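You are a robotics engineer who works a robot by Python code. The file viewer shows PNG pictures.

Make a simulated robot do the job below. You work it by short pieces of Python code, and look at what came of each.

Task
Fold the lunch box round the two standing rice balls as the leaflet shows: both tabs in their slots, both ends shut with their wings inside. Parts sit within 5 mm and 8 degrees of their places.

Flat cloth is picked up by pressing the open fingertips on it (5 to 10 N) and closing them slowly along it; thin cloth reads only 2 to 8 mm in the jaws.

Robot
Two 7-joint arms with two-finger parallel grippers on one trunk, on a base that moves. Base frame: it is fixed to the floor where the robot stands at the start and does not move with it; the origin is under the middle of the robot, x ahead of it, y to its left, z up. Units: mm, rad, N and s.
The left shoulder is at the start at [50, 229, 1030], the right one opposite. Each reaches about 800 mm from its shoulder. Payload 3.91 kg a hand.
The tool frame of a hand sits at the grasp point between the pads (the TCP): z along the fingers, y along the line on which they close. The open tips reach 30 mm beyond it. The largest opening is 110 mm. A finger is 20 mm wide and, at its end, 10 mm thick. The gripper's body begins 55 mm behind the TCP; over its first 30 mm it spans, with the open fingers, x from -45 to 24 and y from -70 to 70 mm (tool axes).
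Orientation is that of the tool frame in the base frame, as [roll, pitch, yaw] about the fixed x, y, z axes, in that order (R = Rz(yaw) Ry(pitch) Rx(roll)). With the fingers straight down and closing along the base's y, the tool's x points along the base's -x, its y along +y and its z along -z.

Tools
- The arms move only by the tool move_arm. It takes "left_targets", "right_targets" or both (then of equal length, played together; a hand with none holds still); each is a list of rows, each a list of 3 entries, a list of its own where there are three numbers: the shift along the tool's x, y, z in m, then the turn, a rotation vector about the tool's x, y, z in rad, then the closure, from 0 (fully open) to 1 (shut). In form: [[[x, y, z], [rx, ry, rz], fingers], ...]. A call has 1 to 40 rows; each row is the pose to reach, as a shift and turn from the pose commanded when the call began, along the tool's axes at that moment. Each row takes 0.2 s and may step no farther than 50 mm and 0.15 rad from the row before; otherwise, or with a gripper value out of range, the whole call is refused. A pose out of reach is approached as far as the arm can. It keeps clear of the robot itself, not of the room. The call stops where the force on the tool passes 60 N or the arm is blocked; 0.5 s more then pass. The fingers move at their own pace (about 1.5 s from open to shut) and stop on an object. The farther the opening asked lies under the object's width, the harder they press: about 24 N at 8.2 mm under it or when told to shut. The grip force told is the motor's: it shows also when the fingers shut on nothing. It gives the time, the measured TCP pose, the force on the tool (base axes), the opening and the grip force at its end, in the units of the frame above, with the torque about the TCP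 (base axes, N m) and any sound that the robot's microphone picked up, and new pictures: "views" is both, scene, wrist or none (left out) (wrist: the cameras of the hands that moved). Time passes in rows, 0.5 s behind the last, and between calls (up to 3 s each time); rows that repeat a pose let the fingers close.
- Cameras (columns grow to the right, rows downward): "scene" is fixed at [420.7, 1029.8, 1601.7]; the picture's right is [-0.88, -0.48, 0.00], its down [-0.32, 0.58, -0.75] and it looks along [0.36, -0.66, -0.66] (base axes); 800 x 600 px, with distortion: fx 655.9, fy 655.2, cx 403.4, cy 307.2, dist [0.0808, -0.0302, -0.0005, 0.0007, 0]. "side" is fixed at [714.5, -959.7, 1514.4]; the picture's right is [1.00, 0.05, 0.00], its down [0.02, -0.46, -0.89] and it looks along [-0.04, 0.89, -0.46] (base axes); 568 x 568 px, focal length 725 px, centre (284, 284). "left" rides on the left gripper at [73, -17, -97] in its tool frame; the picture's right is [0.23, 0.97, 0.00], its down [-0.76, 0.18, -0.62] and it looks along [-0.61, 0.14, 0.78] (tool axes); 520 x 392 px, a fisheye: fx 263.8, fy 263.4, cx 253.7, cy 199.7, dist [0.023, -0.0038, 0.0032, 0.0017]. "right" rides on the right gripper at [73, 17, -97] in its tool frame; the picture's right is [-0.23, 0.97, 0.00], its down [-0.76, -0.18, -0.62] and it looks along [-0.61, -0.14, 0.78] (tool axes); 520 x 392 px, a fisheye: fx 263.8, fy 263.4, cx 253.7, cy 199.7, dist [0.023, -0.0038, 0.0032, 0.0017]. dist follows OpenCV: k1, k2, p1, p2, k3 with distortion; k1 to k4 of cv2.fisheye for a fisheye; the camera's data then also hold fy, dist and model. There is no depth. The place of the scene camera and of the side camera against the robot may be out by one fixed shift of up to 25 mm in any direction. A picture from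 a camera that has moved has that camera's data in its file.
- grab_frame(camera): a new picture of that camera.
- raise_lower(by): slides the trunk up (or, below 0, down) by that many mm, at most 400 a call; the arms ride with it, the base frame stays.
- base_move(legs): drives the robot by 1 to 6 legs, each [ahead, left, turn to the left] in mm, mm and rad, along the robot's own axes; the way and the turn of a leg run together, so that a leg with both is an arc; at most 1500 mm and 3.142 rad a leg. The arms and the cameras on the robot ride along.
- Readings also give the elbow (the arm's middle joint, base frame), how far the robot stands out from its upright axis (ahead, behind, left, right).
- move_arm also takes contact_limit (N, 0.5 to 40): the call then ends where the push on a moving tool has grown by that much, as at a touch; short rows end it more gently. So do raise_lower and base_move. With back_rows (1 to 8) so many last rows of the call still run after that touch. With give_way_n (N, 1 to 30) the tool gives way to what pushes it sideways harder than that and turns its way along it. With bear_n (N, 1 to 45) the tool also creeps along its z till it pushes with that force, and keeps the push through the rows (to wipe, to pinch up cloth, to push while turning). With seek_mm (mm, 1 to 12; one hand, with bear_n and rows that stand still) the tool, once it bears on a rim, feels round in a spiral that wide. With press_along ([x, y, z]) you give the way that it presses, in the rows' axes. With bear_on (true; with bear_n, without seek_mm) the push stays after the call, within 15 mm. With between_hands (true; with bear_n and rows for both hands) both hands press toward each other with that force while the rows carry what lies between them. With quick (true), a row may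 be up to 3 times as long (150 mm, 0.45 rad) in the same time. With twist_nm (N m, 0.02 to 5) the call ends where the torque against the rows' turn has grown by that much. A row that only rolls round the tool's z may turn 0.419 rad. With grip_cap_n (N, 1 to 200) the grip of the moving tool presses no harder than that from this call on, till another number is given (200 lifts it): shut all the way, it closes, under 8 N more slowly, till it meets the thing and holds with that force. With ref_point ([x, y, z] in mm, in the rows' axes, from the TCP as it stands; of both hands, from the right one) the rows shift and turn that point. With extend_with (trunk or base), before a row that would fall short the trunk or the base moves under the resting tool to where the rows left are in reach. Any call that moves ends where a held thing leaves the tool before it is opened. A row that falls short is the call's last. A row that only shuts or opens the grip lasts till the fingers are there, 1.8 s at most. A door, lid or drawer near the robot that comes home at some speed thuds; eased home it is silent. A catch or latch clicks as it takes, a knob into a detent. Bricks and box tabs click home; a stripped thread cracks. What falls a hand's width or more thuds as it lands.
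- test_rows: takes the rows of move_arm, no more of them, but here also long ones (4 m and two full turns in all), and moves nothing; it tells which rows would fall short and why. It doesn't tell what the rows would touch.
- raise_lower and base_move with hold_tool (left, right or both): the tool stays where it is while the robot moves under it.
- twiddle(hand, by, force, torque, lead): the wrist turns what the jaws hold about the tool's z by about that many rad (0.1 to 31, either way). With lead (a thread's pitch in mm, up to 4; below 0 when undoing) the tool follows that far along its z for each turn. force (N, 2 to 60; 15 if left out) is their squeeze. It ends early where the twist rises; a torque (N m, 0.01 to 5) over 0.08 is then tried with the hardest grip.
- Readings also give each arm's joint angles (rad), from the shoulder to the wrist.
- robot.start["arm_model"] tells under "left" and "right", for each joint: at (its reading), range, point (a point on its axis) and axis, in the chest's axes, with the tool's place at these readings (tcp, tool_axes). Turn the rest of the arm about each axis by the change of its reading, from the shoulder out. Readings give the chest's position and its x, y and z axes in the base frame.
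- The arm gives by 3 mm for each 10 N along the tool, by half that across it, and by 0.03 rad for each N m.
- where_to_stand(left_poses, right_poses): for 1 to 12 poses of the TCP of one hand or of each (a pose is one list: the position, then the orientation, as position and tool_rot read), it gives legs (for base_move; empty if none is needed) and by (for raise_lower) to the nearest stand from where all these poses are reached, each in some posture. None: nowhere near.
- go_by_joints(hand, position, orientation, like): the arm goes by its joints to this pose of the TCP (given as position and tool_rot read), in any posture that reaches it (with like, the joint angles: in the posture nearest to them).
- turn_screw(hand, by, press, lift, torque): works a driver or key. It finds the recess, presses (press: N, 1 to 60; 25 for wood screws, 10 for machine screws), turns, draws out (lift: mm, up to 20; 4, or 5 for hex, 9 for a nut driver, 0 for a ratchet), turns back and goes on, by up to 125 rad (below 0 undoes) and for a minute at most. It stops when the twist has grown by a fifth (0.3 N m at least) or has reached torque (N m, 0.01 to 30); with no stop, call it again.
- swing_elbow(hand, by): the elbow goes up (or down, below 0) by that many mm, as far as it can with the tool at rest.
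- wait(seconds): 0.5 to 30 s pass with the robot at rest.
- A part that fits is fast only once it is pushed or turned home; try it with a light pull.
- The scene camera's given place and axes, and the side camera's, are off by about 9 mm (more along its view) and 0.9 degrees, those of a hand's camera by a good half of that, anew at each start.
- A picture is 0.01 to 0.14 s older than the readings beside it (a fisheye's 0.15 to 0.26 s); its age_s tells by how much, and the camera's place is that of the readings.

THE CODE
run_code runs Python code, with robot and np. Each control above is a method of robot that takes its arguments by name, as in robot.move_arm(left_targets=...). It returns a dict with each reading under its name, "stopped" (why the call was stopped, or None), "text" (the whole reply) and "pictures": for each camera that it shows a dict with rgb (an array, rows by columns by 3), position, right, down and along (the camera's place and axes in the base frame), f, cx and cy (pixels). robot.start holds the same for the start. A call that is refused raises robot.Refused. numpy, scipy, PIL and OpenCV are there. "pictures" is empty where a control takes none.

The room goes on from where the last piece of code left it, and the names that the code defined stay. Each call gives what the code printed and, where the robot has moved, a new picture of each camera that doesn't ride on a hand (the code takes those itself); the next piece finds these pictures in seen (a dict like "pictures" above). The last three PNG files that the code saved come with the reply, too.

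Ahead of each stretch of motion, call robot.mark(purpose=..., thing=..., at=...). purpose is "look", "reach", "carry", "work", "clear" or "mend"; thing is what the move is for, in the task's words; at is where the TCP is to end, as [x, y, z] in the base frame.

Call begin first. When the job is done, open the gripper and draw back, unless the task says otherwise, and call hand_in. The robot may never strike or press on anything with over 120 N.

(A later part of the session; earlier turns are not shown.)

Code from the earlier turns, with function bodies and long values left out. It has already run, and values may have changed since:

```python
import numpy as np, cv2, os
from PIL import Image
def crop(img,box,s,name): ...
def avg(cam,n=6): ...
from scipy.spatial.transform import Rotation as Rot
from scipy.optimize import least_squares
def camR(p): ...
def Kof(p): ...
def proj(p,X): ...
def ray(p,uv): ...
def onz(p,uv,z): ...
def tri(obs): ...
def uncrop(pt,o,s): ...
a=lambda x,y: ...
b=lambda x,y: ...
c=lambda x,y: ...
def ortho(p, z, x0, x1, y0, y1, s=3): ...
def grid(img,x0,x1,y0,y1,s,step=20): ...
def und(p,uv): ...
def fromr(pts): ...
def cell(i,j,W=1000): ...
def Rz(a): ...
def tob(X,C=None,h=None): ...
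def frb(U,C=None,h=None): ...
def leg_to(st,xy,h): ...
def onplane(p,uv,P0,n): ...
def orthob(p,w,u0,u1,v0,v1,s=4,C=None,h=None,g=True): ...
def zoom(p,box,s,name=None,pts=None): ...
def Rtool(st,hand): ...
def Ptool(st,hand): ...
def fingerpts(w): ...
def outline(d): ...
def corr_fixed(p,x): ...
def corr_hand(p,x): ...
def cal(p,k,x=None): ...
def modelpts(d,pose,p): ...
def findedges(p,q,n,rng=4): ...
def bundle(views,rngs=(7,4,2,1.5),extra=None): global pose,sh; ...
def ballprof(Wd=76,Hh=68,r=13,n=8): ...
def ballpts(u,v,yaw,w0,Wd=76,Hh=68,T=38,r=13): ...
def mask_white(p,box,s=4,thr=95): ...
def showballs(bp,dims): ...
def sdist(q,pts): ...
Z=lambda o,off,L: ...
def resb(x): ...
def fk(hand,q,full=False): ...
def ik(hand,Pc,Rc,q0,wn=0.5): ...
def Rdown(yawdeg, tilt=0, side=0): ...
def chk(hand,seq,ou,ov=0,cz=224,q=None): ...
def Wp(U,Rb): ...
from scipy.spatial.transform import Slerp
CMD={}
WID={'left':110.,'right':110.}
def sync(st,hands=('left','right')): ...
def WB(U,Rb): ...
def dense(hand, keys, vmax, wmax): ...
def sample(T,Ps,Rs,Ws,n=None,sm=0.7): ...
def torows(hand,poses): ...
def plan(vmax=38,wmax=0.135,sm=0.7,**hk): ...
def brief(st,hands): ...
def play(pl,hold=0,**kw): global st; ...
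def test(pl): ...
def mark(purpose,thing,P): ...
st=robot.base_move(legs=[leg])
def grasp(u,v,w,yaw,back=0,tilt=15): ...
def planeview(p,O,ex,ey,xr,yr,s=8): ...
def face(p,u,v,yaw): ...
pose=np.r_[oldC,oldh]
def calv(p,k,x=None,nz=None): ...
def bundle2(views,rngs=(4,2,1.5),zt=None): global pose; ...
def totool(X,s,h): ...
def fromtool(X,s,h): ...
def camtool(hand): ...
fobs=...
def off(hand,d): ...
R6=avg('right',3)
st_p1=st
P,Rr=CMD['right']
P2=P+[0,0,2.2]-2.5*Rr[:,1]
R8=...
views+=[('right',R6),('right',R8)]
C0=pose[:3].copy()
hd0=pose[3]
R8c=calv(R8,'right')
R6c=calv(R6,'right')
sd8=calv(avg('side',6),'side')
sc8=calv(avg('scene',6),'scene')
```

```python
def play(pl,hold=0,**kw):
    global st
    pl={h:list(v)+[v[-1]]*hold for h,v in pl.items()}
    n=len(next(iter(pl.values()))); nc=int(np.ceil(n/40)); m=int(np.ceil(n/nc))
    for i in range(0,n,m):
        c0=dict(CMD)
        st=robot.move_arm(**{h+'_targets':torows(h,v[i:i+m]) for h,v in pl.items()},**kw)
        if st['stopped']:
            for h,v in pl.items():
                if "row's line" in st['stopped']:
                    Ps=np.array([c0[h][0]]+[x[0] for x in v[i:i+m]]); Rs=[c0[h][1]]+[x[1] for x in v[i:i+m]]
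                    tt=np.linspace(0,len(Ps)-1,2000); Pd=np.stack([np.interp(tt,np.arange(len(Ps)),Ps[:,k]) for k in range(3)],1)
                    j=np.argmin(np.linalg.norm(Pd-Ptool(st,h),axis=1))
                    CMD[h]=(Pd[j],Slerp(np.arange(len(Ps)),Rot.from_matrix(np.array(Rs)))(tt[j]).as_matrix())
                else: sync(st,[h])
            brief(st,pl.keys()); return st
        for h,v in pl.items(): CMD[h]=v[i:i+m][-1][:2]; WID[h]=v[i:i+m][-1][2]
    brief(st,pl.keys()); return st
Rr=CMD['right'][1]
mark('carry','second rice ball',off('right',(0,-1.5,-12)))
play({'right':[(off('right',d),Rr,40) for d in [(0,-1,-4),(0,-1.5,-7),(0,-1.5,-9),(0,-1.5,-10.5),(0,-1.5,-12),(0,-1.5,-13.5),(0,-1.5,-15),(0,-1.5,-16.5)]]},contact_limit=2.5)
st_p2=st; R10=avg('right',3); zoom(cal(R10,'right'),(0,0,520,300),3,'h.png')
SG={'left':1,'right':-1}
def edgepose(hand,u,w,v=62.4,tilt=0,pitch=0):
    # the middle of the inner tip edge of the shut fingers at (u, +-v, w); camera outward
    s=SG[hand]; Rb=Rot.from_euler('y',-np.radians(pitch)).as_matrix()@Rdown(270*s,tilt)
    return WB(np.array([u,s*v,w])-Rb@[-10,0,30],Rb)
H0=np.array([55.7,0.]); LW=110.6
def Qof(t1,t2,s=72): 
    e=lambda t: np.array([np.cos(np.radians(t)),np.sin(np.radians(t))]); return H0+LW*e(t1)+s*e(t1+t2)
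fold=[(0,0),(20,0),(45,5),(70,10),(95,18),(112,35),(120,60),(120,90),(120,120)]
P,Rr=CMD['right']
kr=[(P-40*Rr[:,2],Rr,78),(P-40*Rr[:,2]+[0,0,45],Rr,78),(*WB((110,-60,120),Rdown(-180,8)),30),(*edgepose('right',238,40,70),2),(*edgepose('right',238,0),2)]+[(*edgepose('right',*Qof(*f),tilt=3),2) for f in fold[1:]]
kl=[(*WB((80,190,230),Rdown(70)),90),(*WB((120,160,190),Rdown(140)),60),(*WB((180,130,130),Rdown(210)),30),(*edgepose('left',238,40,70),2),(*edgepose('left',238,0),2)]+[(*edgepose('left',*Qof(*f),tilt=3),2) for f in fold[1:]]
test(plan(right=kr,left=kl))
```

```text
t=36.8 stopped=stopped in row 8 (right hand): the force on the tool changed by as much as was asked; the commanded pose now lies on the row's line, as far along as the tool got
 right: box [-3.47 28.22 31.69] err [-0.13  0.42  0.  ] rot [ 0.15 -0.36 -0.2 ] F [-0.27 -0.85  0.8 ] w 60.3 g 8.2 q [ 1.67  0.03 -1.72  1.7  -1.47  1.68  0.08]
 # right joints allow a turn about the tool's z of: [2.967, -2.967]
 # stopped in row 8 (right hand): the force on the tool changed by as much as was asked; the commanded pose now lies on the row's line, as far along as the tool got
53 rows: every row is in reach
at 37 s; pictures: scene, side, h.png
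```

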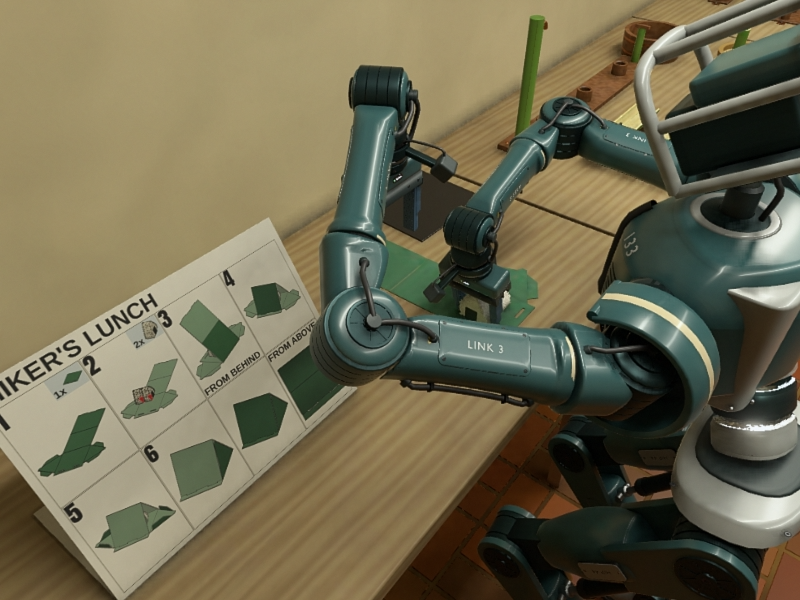

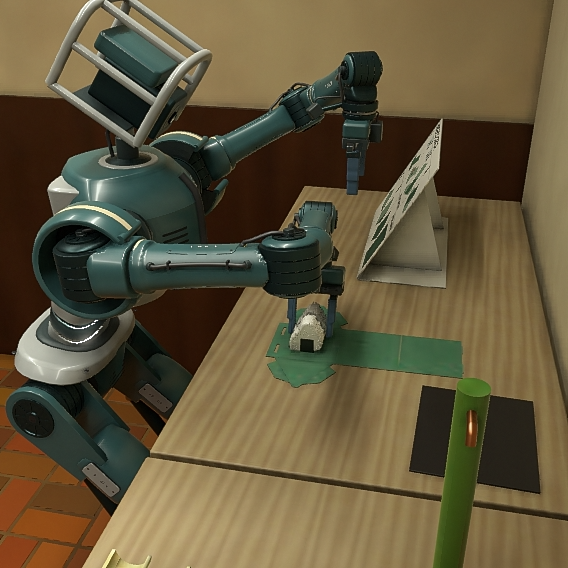

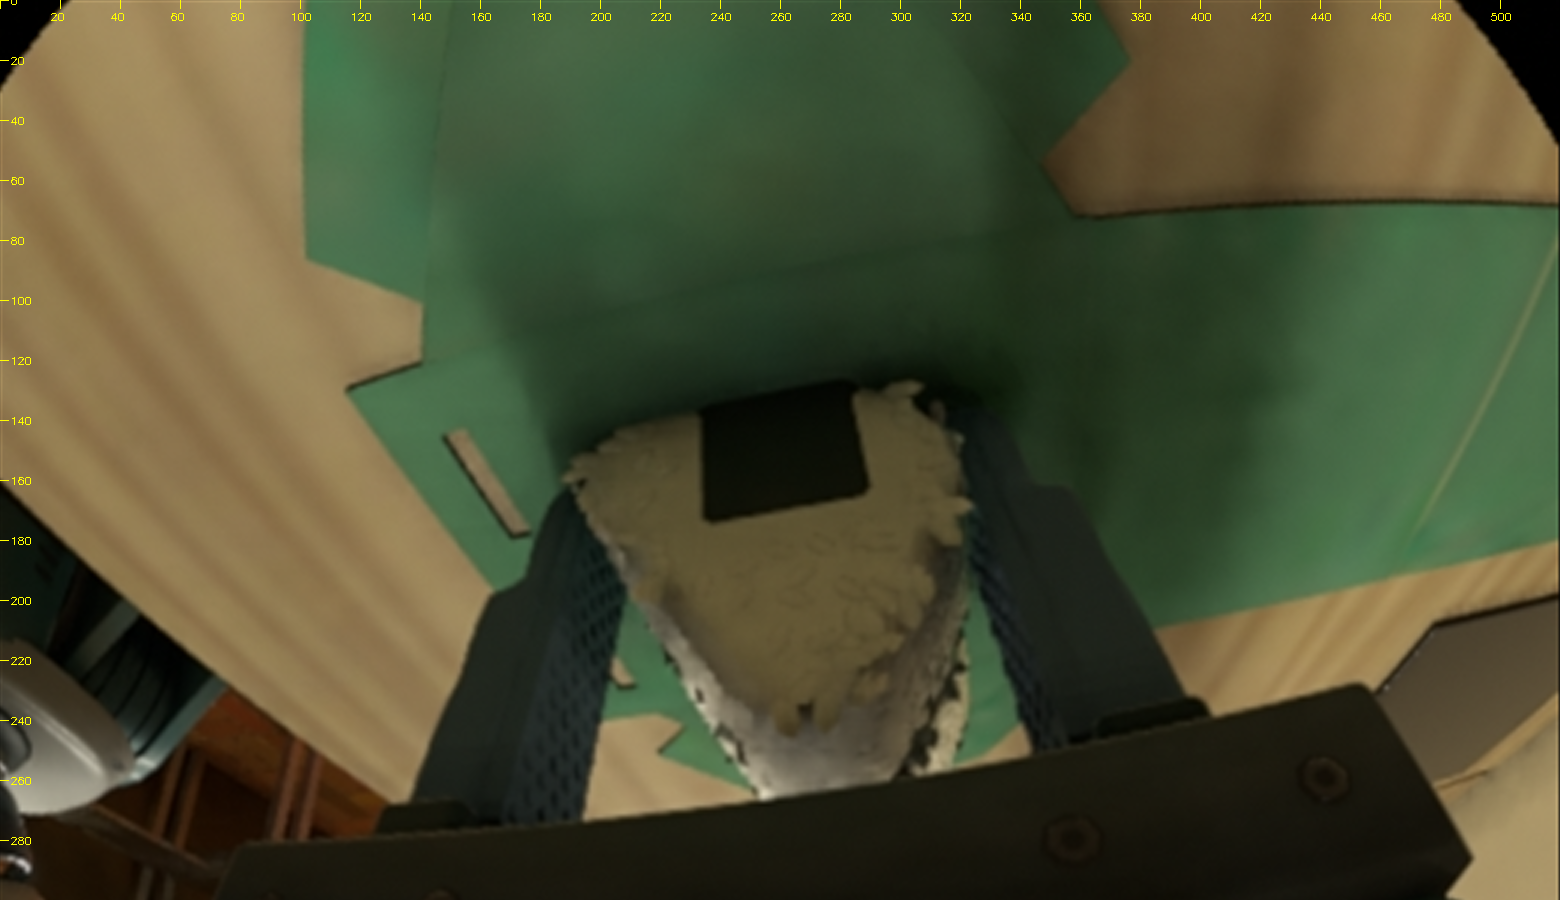

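```python
def handspheres(hand,P,R_,w):
    s=1 if hand=='right' else -1
    L=[((0,y*(w/2+7),z),12) for y in(-1,1) for z in (20,0,-20,-40)]+[((0,y,-70),28) for y in(-50,-25,0,25,50)]+[((-25,0,-90),30),((0,0,-110),45),((0,0,-150),45),((0,0,-190),52),((80,17*s,-105),27),((50,10*s,-135),15)]
    return np.array([R_@np.array(c,float)+P for c,r in L]),np.array([r for c,r in L])
LEAF=np.array([[62,283,0],[215,280,268],[80,800,0]])
leafpts=frb(np.array([LEAF[0]+a_*(LEAF[1]-LEAF[0])+b_*(LEAF[2]-LEAF[0]) for a_ in np.linspace(0,1,16) for b_ in np.linspace(0,1,25)]))
def clearance(pl):
    n=len(next(iter(pl.values()))); q={h:np.array(st[h+'_joint angles']) for h in SG}
    ch=np.array(st['chest position']); cR=Rz(st['robot x, y, heading'][2]); out=[]
    for i in range(n):
        sp={}
        for h in SG:
            P,R_,w=pl[h][i] if h in pl else (*CMD[h],WID[h])
            c_,r=handspheres(h,P,R_,w); q[h],e=ik(h,(P-ch)@cR,cR.T@R_,q[h]); j=fk(h,q[h],True)[2]@cR.T+ch
            arm=np.array([j[3]+t*(j[5]-j[3]) for t in np.linspace(0,0.9,6)]); sp[h]=(np.vstack([c_,arm]),np.r_[r,60,[45]*5])
        (c1,r1),(c2,r2)=sp['left'],sp['right']
        hh=(np.linalg.norm(c1[:,None]-c2[None],axis=2)-r1[:,None]-r2[None]).min()
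        lf=(np.linalg.norm(c1[:,None]-leafpts[None],axis=2)-r1[:,None]).min()
        tb=min((c1[8:,2]-r1[8:]).min(),(c2[8:,2]-r2[8:]).min())-C0[2]
        out.append((hh,lf,tb))
    out=np.array(out); print('hand-hand',out[:,0].min().round(),out[:,0].argmin(),'leaflet',out[:,1].min().round(),out[:,1].argmin(),'table',out[:,2].min().round(),'q',q)
    return out
P,Rr=CMD['right']; WID['right']=76.
kr=[(P-35*Rr[:,2],Rr,78,0.6),(P-35*Rr[:,2]+[0,0,48],Rr,78,0.7),(*WB((70,-55,125),Rdown(-140,8)),50),(*WB((170,-85,100),Rdown(-215,3)),15),(*edgepose('right',238,8,68),2)]
kl=[(*WB((70,205,255),Rdown(65)),100),(*WB((120,180,205),Rdown(135)),60),(*WB((185,135,130),Rdown(205)),25),(*edgepose('left',238,8,68),2)]
pl=plan(right=kr,left=kl,wmax=0.145)
pl['right']=[(P,Rr,76)]*2+pl['right']; pl['left']=[(*CMD['left'],110)]*2+pl['left']
print(len(pl['left'])); o=clearance(pl); print(o[:,0].round())
```

```text
38
hand-hand 17.0 7 leaflet 51.0 22 table 71.0 q {'left': array([ 1.75,  0.15, -2.  ,  0.92, -1.18,  1.37,  2.27]), 'right': array([ 1.67,  0.14, -1.82,  0.89, -1.35,  1.46,  2.29])}
[ 34.  34.  33.  33.  38.  46.  28.  17.  18.  22.  28.  35.  44.  57.  71.  84.  94. 104. 116. 124. 115. 107. 100.  94.  90.  87.  86.  86.  85.
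  84.  84.  85.  80.  69.  59.  51.  47.  46.]
at 37 s; pictures: none, as the robot has not moved
```

```python
kr=[(off('right',(0,-8,75)),Rr,80,0.65),(*WB((70,-65,125),Rdown(-140,5)),50),(*WB((170,-88,100),Rdown(-215,2)),15),(*edgepose('right',238,8,68),2)]
kl=[(*WB((72,215,255),Rdown(65)),100),(*WB((120,180,205),Rdown(135)),60),(*WB((185,135,130),Rdown(205)),25),(*edgepose('left',238,8,68),2)]
pl=plan(right=kr,left=kl,wmax=0.145)
pl['right']=[(P,Rr,76)]*2+pl['right']; pl['left']=[(*CMD['left'],110)]*2+pl['left']
o=clearance(pl)
if o[:,0].min()>25:
    mark('reach',"side edges of the lunch box's far panel",edgepose('right',238,8,68)[0])
    play(pl)
    L11=avg('left',4); R11=avg('right',4)
    Image.fromarray(np.vstack([zoom(cal(L11,'left'),(0,0,520,290),3),zoom(cal(R11,'right'),(0,0,520,290),3)])).save('h.png')
```

```text
hand-hand 34.0 0 leaflet 51.0 22 table 71.0 q {'left': array([ 1.75,  0.15, -1.99,  0.92, -1.19,  1.38,  2.27]), 'right': array([ 1.66,  0.15, -1.8 ,  0.89, -1.36,  1.46,  2.29])}
t=45.2 stopped=None
 right: box [236.86 -78.17  39.39] err [-1.14 -0.17  1.39] rot [-0.32  0.4  -0.24] F [1.   0.06 0.2 ] w 0.1 g 2.9 q [ 1.69  0.15 -1.85  0.9  -1.31  1.44  2.29]
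 left: box [238.17  77.18  39.99] err [ 0.17 -0.82  1.99] rot [ 0.03 -0.17  0.08] F [-0.5   0.63 -0.1 ] w 0.0 g 18.6 q [ 1.83  0.09 -2.2   0.91 -0.97  1.28  2.22]
 # left joints allow a turn about the tool's z of: [5.236, -0.873]
 # right joints allow a turn about the tool's z of: [0.698, -5.236]
at 45 s; pictures: scene, side, h.png
```

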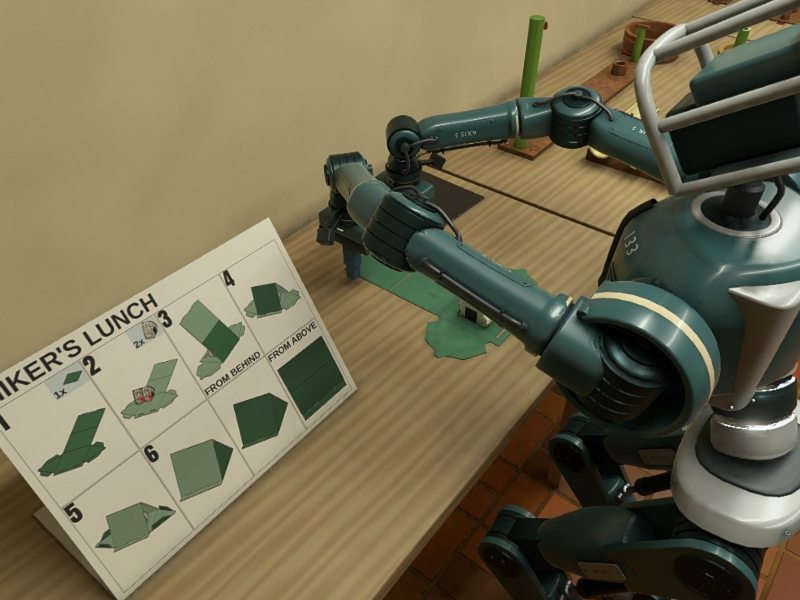

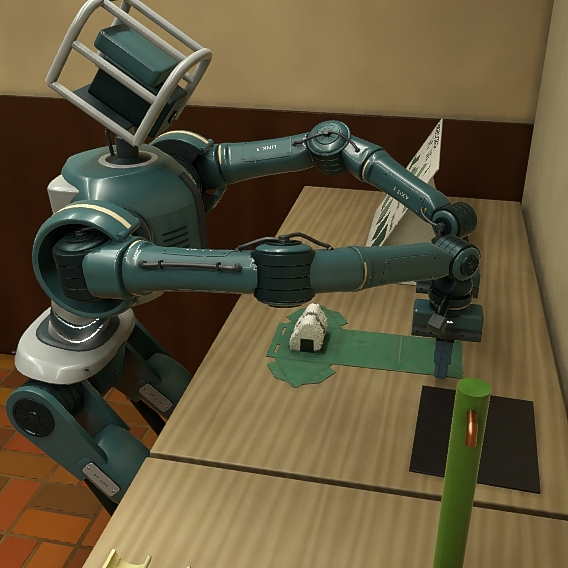

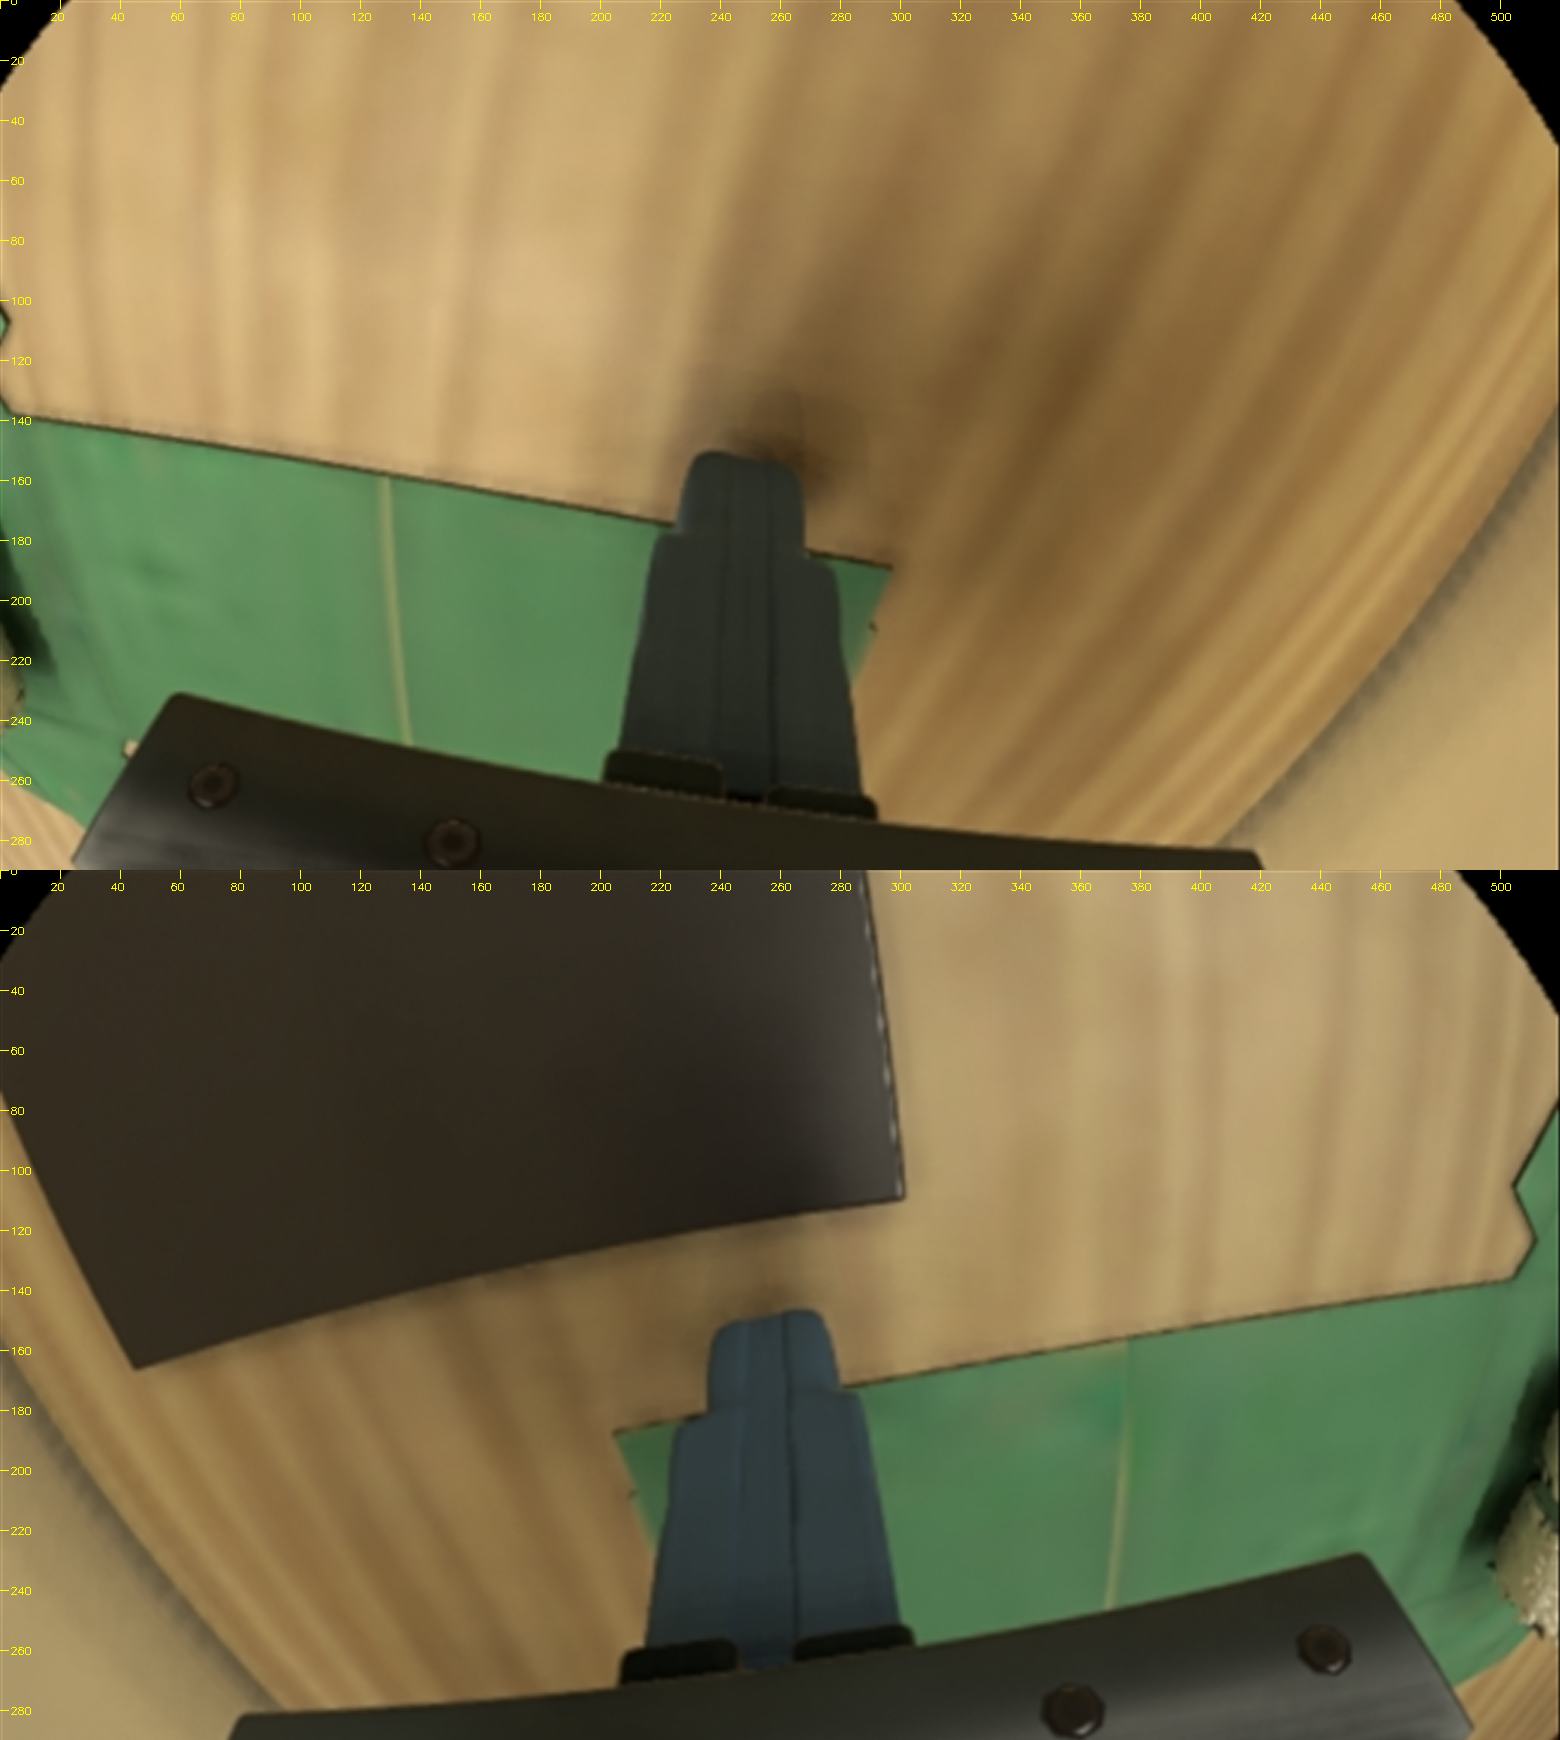

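```python
FOFF={}
def fingercal():
    for hand,ob in fobs.items():
        p=cal(camtool(hand),hand)
        def r(x): return np.concatenate([proj(p,[[x[0]+sx*9.45,x[1]+sy*(w/2+x[3]),30+x[2]]])[0]-uv for w,sy,sx,uv in ob]+[[(x[3]-1)/1]])
        FOFF[hand]=least_squares(r,[0,0,0,0]).x[:3]
    print(FOFF)
views+=[('left',L11),('right',R11)]
bundle2(views,(5,2,1.5))
oldC,oldh=C0.copy(),hd0
C0=pose[:3].copy(); hd0=pose[3]; fingercal()
def camfinger(p,hand):
    # fingertip frame as this (calibrated) picture sees it
    ct=cal(camtool(hand),hand); Rt=camR(p).T@camR(ct); return p['position']+Rt@(FOFF[hand]-ct['position']),Rt
for hand,p in (('left',L11),('right',R11)):
    pc=calv(p,hand); Pt,Rt=camfinger(pc,hand)
    print(hand,'inner tip edge by camera',tob(Pt+Rt@[-10,0,30]),'by command',tob(CMD[hand][0]+CMD[hand][1]@[-10,0,30]))
Image.fromarray(np.hstack([orthob(calv(L11,'left'),1.3,140,300,0,110,6),orthob(calv(R11,'right'),1.3,140,300,-110,0,6)])).save('o1.png')
```

```text
5 [180, 161, 96, 142, 161, 34, 107, 140, 51, 38, 55, 59, 88, 44, 53] 0.2872338548934367
2 [199, 185, 109, 156, 173, 41, 111, 145, 52, 39, 59, 61, 89, 45, 50] 0.22734240945941894
1.5 [200, 188, 112, 156, 173, 48, 112, 147, 52, 39, 59, 61, 89, 45, 50] 0.22130115502820868
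pose [708.98 181.16 802.41] -8.850663751751222 sd [0.42 0.44 1.51]
{'hw': 62.4, 'uslot': -53.5, 'ulip': -69.9, 'uback': 53.5, 'ufar': 276.7, 'tb': 53.5, 'vtip': 146.9, 'tt': 5.1, 'w1v': 72.8, 'w1u': 47.2, 'w2v': 87.5, 'w2u': 61.3, 'w3v': 126.0, 'w3u': 39.3, 'w4v': 136.0, 'w4u': 11.0, 'sw': 3.0, 's0': 16.0, 's1': 46.5}
scene [ -7.22 -12.31 -16.55] [ 0.1  -0.04  0.06]
side [ -2.1  -14.13 -10.92] [ 0.51 -0.18 -0.15]
left [ 3.12  0.46 -1.37] [-0.06 -0.2   0.08]
right [-1.57  1.12  0.74] [0.04 0.01 0.17]
 view 2 left [-0.14 -0.05 -0.12] [-0.03 -0.02  0.01]
 view 3 left [0.58 1.33 0.94] [ 0.02 -0.08 -0.05]
 view 4 right [2.62 0.26 1.85] [-0.04  0.01 -0.01]
 view 5 right [0.   0.54 0.16] [ 0.07  0.03 -0.08]
 view 6 left [-0.3  -0.09 -0.62] [0.04 0.04 0.05]
 view 7 right [ 0.01 -0.39 -0.6 ] [ 0.07 -0.05  0.05]
 view 8 right [ 0.18  0.22 -1.64] [ 0.03  0.06 -0.07]
 view 9 right [-0.78 -0.95 -0.7 ] [ 0.01 -0.05 -0.05]
 view 10 right [-0.02  0.91  0.27] [ 0.06 -0.13  0.17]
 view 11 right [-0.99  0.06  1.08] [-0.07  0.    0.01]
 view 12 right [ 0.49  0.34 -0.34] [-0.04  0.03  0.01]
 view 13 left [ 0.29 -0.94 -0.32] [-0.04  0.02  0.  ]
 view 14 right [-0.79 -0.93  0.28] [-0.06  0.07  0.01]
{'right': array([-0.96,  0.75, -2.65]), 'left': array([-1.71, -0.26, -2.79])}
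left inner tip edge by camera [238.81  67.16  11.93] by command [238.8   68.15   8.5 ]
right inner tip edge by camera [237.73 -67.17  11.57] by command [238.8  -67.85   8.5 ]
at 45 s; pictures: o1.png
```

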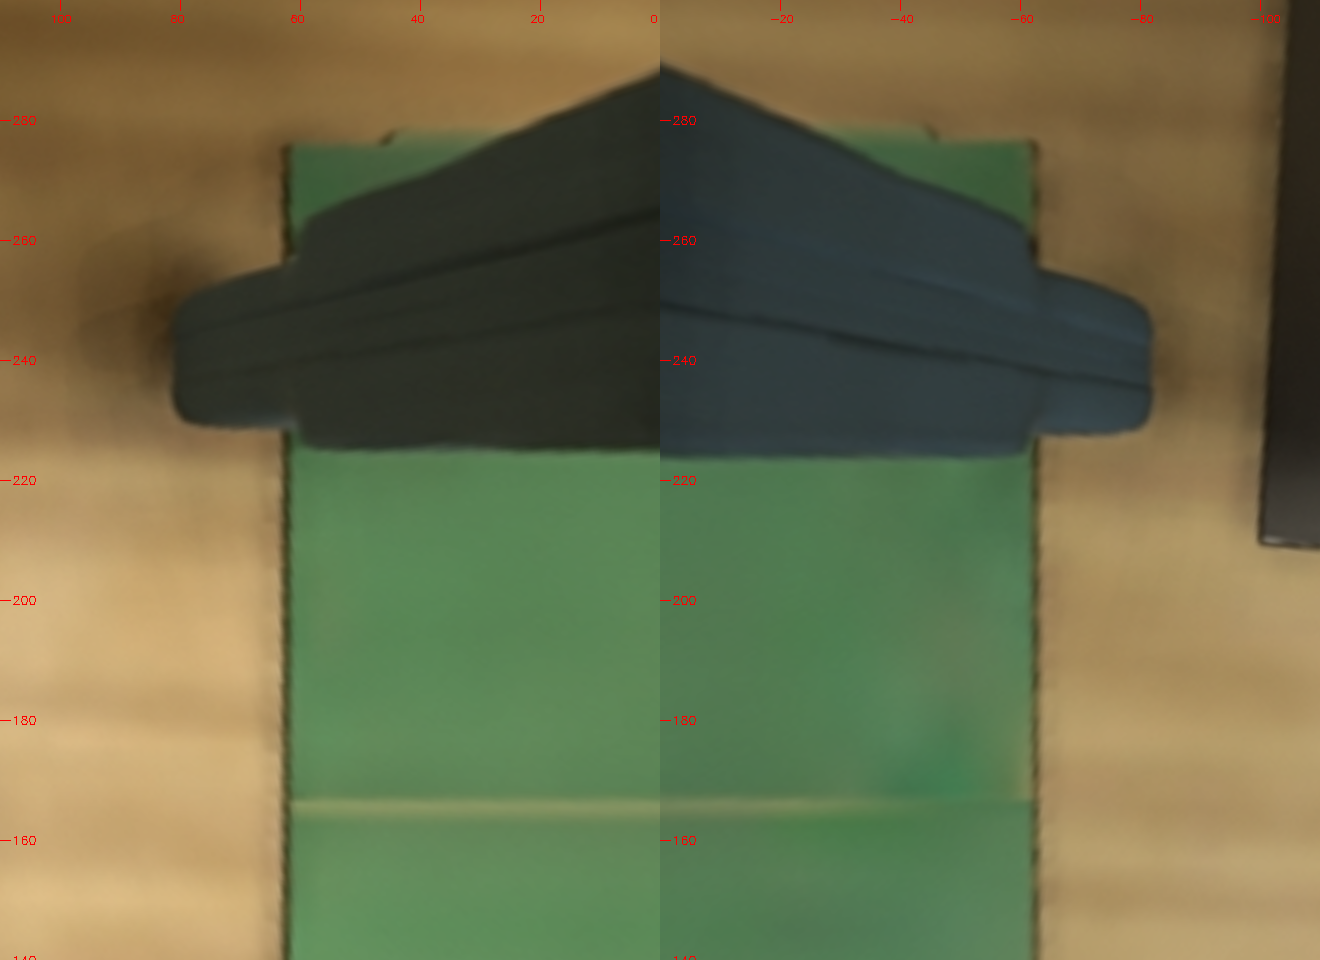

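```python
mark('reach',"side edges of the lunch box's far panel",off('right',(0,2,-11)))
pl={h:[(off(h,(0,-SG[h]*1.0,-3)),CMD[h][1],0),(off(h,(0,-SG[h]*2,-5)),CMD[h][1],0)] for h in ('left','right')}
play(pl,hold=6,bear_n=2)
print(st['text'])
```

```text
t=47.2 stopped=None
 left: box [238.97  75.41  27.29] err [ 0.17 -0.74 -6.21] rot [ 0.03 -0.17  0.08] F [ 0.25  0.34 -0.1 ] w 0.0 g 18.7 q [ 1.81  0.09 -2.21  0.91 -0.98  1.26  2.22]
 right: box [238.23 -76.51  29.09] err [-0.57 -0.66 -4.41] rot [-0.32  0.4  -0.24] F [ 0.25  0.34 -0.2 ] w 0.1 g 1.9 q [ 1.67  0.14 -1.86  0.9  -1.32  1.43  2.29]
 # left_mean force: [-0.31, -0.07, 0.02]
 # right_mean force: [-0.08, -0.06, 0.07]
 # left joints allow a turn about the tool's z of: [5.236, -0.873]
 # right joints allow a turn about the tool's z of: [0.698, -5.236]
time_s: 47.2
left_position: [956.7, 218.9, 829.7]
left_tool_rot: [-3.141, 0.003, 1.415]
left_ft_force: [0.3, 0.3, -0.1]
left_mean force: [-0.31, -0.07, 0.02]
left_torque: [0.05, -0.04, 0.02]
left_width: 0.0
left_grip_force: 18.7
left_joint angles: [1.812, 0.087, -2.21, 0.909, -0.977, 1.265, 2.22]
left_elbow: [744.1, 415.7, 1102.0]
right_position: [932.6, 68.9, 831.5]
right_tool_rot: [3.136, -0.007, -1.721]
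right_ft_force: [0.3, 0.3, -0.2]
right_mean force: [-0.08, -0.06, 0.07]
right_torque: [-0.03, 0.0, 0.0]
right_width: 0.1
right_grip_force: 1.9
right_joint angles: [1.669, 0.145, -1.861, 0.899, -1.323, 1.426, 2.286]
right_elbow: [674.1, -73.6, 1059.8]
left joints allow a turn about the tool's z of: [5.236, -0.873]
right joints allow a turn about the tool's z of: [0.698, -5.236]
trunk travel left (down, up): [-255.0, 248.0]
robot x, y, heading: [354.3, 233.8, -0.16]
stands out: [651.0, 295.0, 315.0, 326.0]
chest position: [356.8, 235.0, 1037.0]
chest axes: [[0.988, -0.1546, 0.0], [0.1546, 0.988, 0.0], [0.0, 0.0, 1.0]]
at 47 s; pictures: scene, side
```

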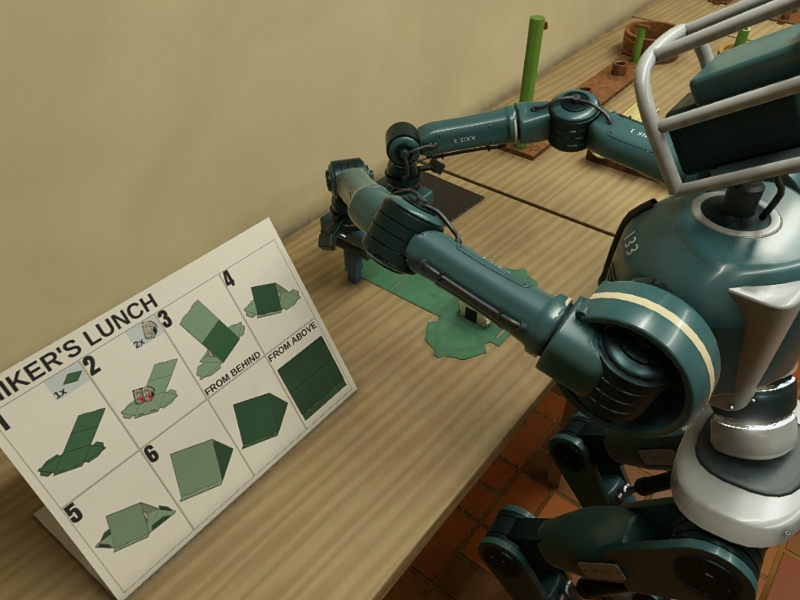

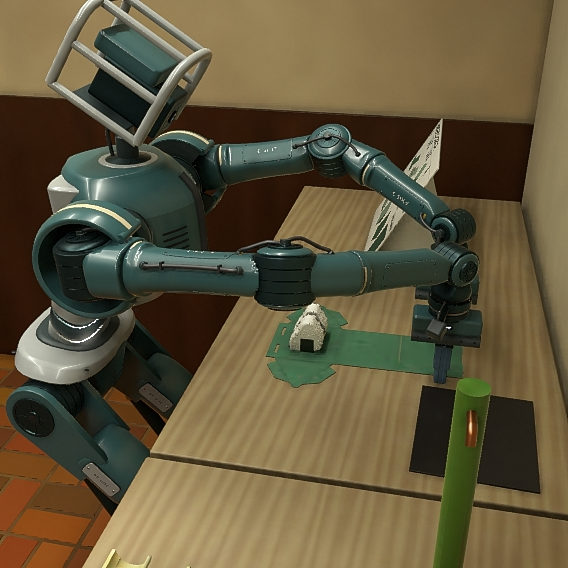

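```python
def adopt(hands,axes=(2,)):
    # take the measured place along the given box axes as the commanded one
    for h in hands:
        d=(Ptool(st,h)-CMD[h][0])@Rz(hd0); m=np.zeros(3); m[list(axes)]=1
        CMD[h]=(CMD[h][0]+Rz(hd0)@(d*m),CMD[h][1])
BOTH=('left','right'); adopt(BOTH)
play({h:[(*CMD[h],0)] for h in BOTH},hold=6,bear_n=2.5); adopt(BOTH)
```

```text
t=48.8 stopped=None
 left: box [238.88  75.29  27.09] err [ 0.08 -0.86 -0.2 ] rot [-0.03 -0.06  0.19] F [0.93 0.55 2.3 ] w 0.0 g 19.5 q [ 1.81  0.09 -2.21  0.91 -0.98  1.26  2.22]
 right: box [238.22 -76.42  28.79] err [-0.58 -0.57 -0.3 ] rot [-0.2   0.4  -0.24] F [0.81 0.02 2.3 ] w 0.1 g 2.3 q [ 1.67  0.14 -1.86  0.9  -1.32  1.42  2.29]
 # left_mean force: [-0.22, 0.11, 2.29]
 # right_mean force: [-0.16, -0.35, 2.34]
 # left joints allow a turn about the tool's z of: [5.236, -0.873]
 # right joints allow a turn about the tool's z of: [0.698, -5.236]
at 49 s; pictures: scene, side
```

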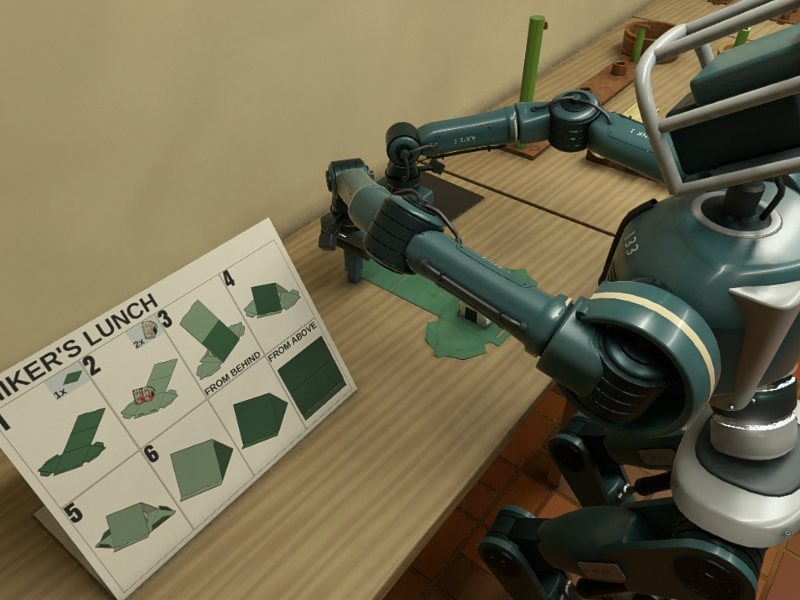

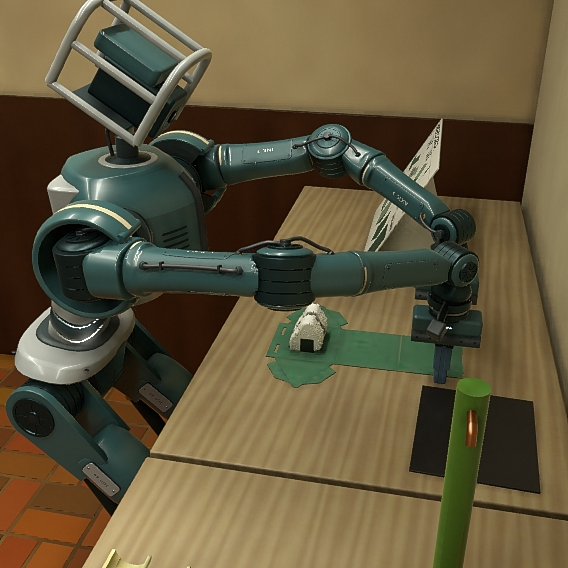

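```python
mark('reach',"side edges of the lunch box's far panel",off('right',(0,4,0)))
def mid(): return [float(x) for x in CMD['right'][1].T@(CMD['left'][0]-CMD['right'][0])/2]
print(mid())
play({h:[(off(h,(0,0,0.2)),CMD[h][1],0)] for h in BOTH},hold=7,bear_n=5.5,between_hands=True,ref_point=mid()); adopt(BOTH,(1,))
L12=avg('left',3); R12=avg('right',3)
Image.fromarray(np.vstack([zoom(cal(L12,'left'),(120,120,380,250),6),zoom(cal(R12,'right'),(120,120,380,250),6)])).save('h.png')
```

```text
[-76.0000000001187, -2.1791967122279984e-05, 0.8500000000000226]
t=50.6 stopped=None
 left: box [238.35  71.57  27.69] err [-0.45 -4.58  0.4 ] rot [0.03 0.17 0.02] F [-1.54  5.33  1.6 ] w 0.0 g 18.6 q [ 1.8   0.07 -2.21  0.89 -0.98  1.27  2.22]
 right: box [237.53 -72.68  27.99] err [-1.26  3.17 -1.  ] rot [-0.21  0.52  0.1 ] F [-1.65 -6.33  4.4 ] w 0.1 g 2.5 q [ 1.67  0.13 -1.86  0.89 -1.32  1.43  2.29]
 # left_mean force: [-0.23, 3.13, 2.33]
 # right_mean force: [-1.85, -3.59, 2.73]
 # left joints allow a turn about the tool's z of: [5.236, -0.873]
 # right joints allow a turn about the tool's z of: [0.698, -5.236]
at 51 s; pictures: scene, side, h.png
```

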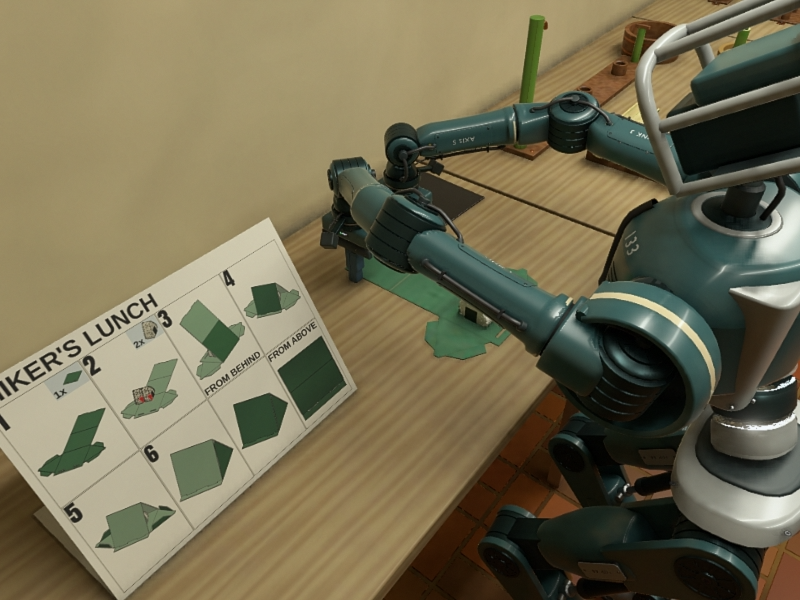

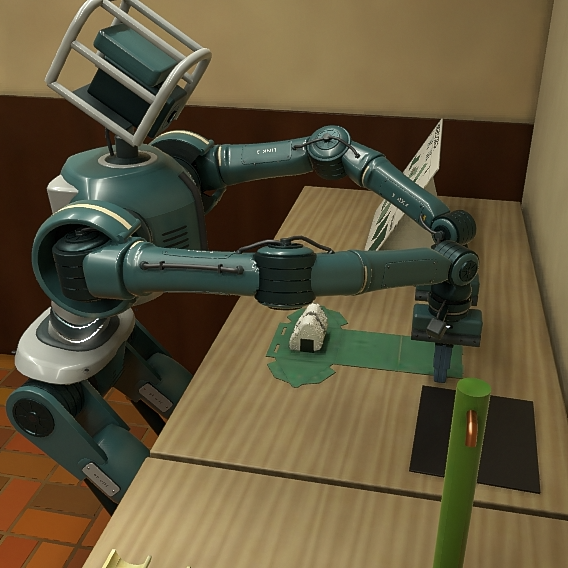

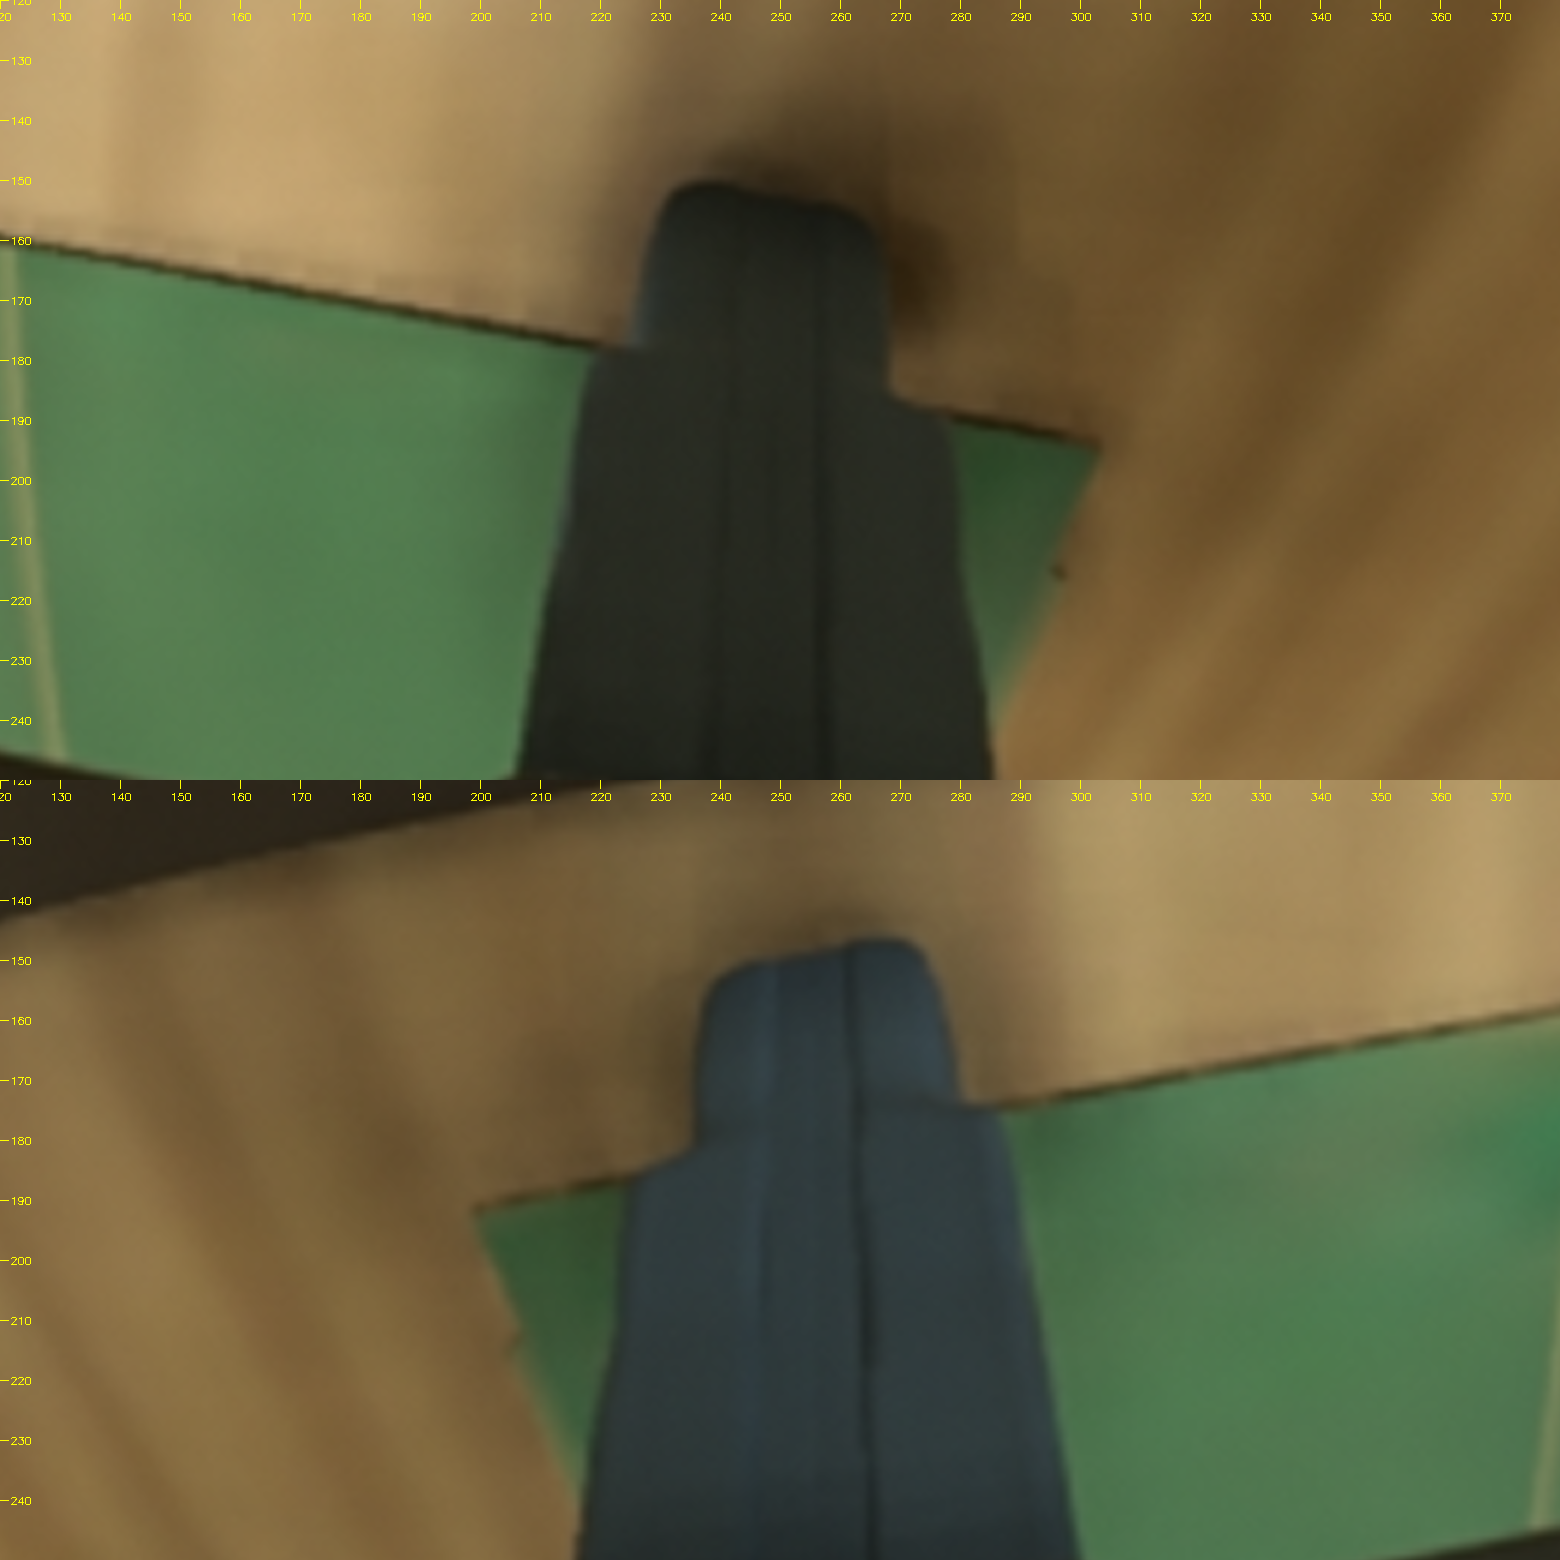

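```python
Q0=np.array([238.3,0.]); S_=Q0[0]-H0[0]-LW
Qc=Q0.copy(); TILT=0.
def rot_about(P,R_,pt,rv):
    Rr=Rot.from_rotvec(rv).as_matrix(); return pt+Rr@(P-pt),Rr@R_
def pinchpath(Qs,tilts=None,dv=0):
    # both hands follow the pinch point (u,w); tilts: outward lean about the inner tip edge
    pl={}
    for h in BOTH:
        P,R_=CMD[h]; pt=P+R_@[-10,0,28]; L=[]
        for i,Q in enumerate(Qs):
            an=0 if tilts is None else np.radians(tilts[i]-TILT)
            P2,R2=rot_about(P,R_,pt,-SG[h]*an*Rz(hd0)[:,0])
            L.append((P2+Rz(hd0)@[Q[0]-Qc[0],dv*(i+1)/len(Qs),Q[1]-Qc[1]],R2,0))
        pl[h]=L
    return pl
Qs=[Qof(t,t*0.25,S_) for t in (0.6,2,4.5,8,12,15.5,17.5)]
print(np.array(Qs))
mark('work',"lunch box's back wall (fold it up)",pinchpath(Qs)['right'][-1][0])
play(pinchpath(Qs),bear_n=5.5,between_hands=True,ref_point=mid()); Qc=Qs[-1]
def look(box=(0,0,520,290),s=3):
    global Lp,Rp
    Lp=avg('left',3); Rp=avg('right',3)
    Image.fromarray(np.vstack([zoom(cal(Lp,'left'),box,s),zoom(cal(Rp,'right'),box,s)])).save('h.png')
look()
```

```text
[[238.29   2.1 ]
 [238.16   7.  ]
 [237.61  15.73]
 [236.13  27.9 ]
 [233.43  41.63]
 [230.2   53.44]
 [228.    60.08]]
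t=52.5 stopped=None
 left: box [229.71  70.52  85.79] err [ 1.21 -1.04 -1.58] rot [0.03 0.29 0.02] F [ 0.21  4.49 -0.3 ] w 0.0 g 19.0 q [ 1.92  0.1  -2.17  0.96 -0.95  1.35  2.25]
 right: box [228.27 -73.    84.39] err [-0.22 -0.33 -4.68] rot [-0.21  0.63  0.1 ] F [-0.15 -4.88  0.7 ] w 0.1 g 2.8 q [ 1.77  0.17 -1.82  0.96 -1.29  1.51  2.33]
 # left joints allow a turn about the tool's z of: [5.236, -0.873]
 # right joints allow a turn about the tool's z of: [0.698, -5.236]
at 53 s; pictures: scene, side, h.png
```

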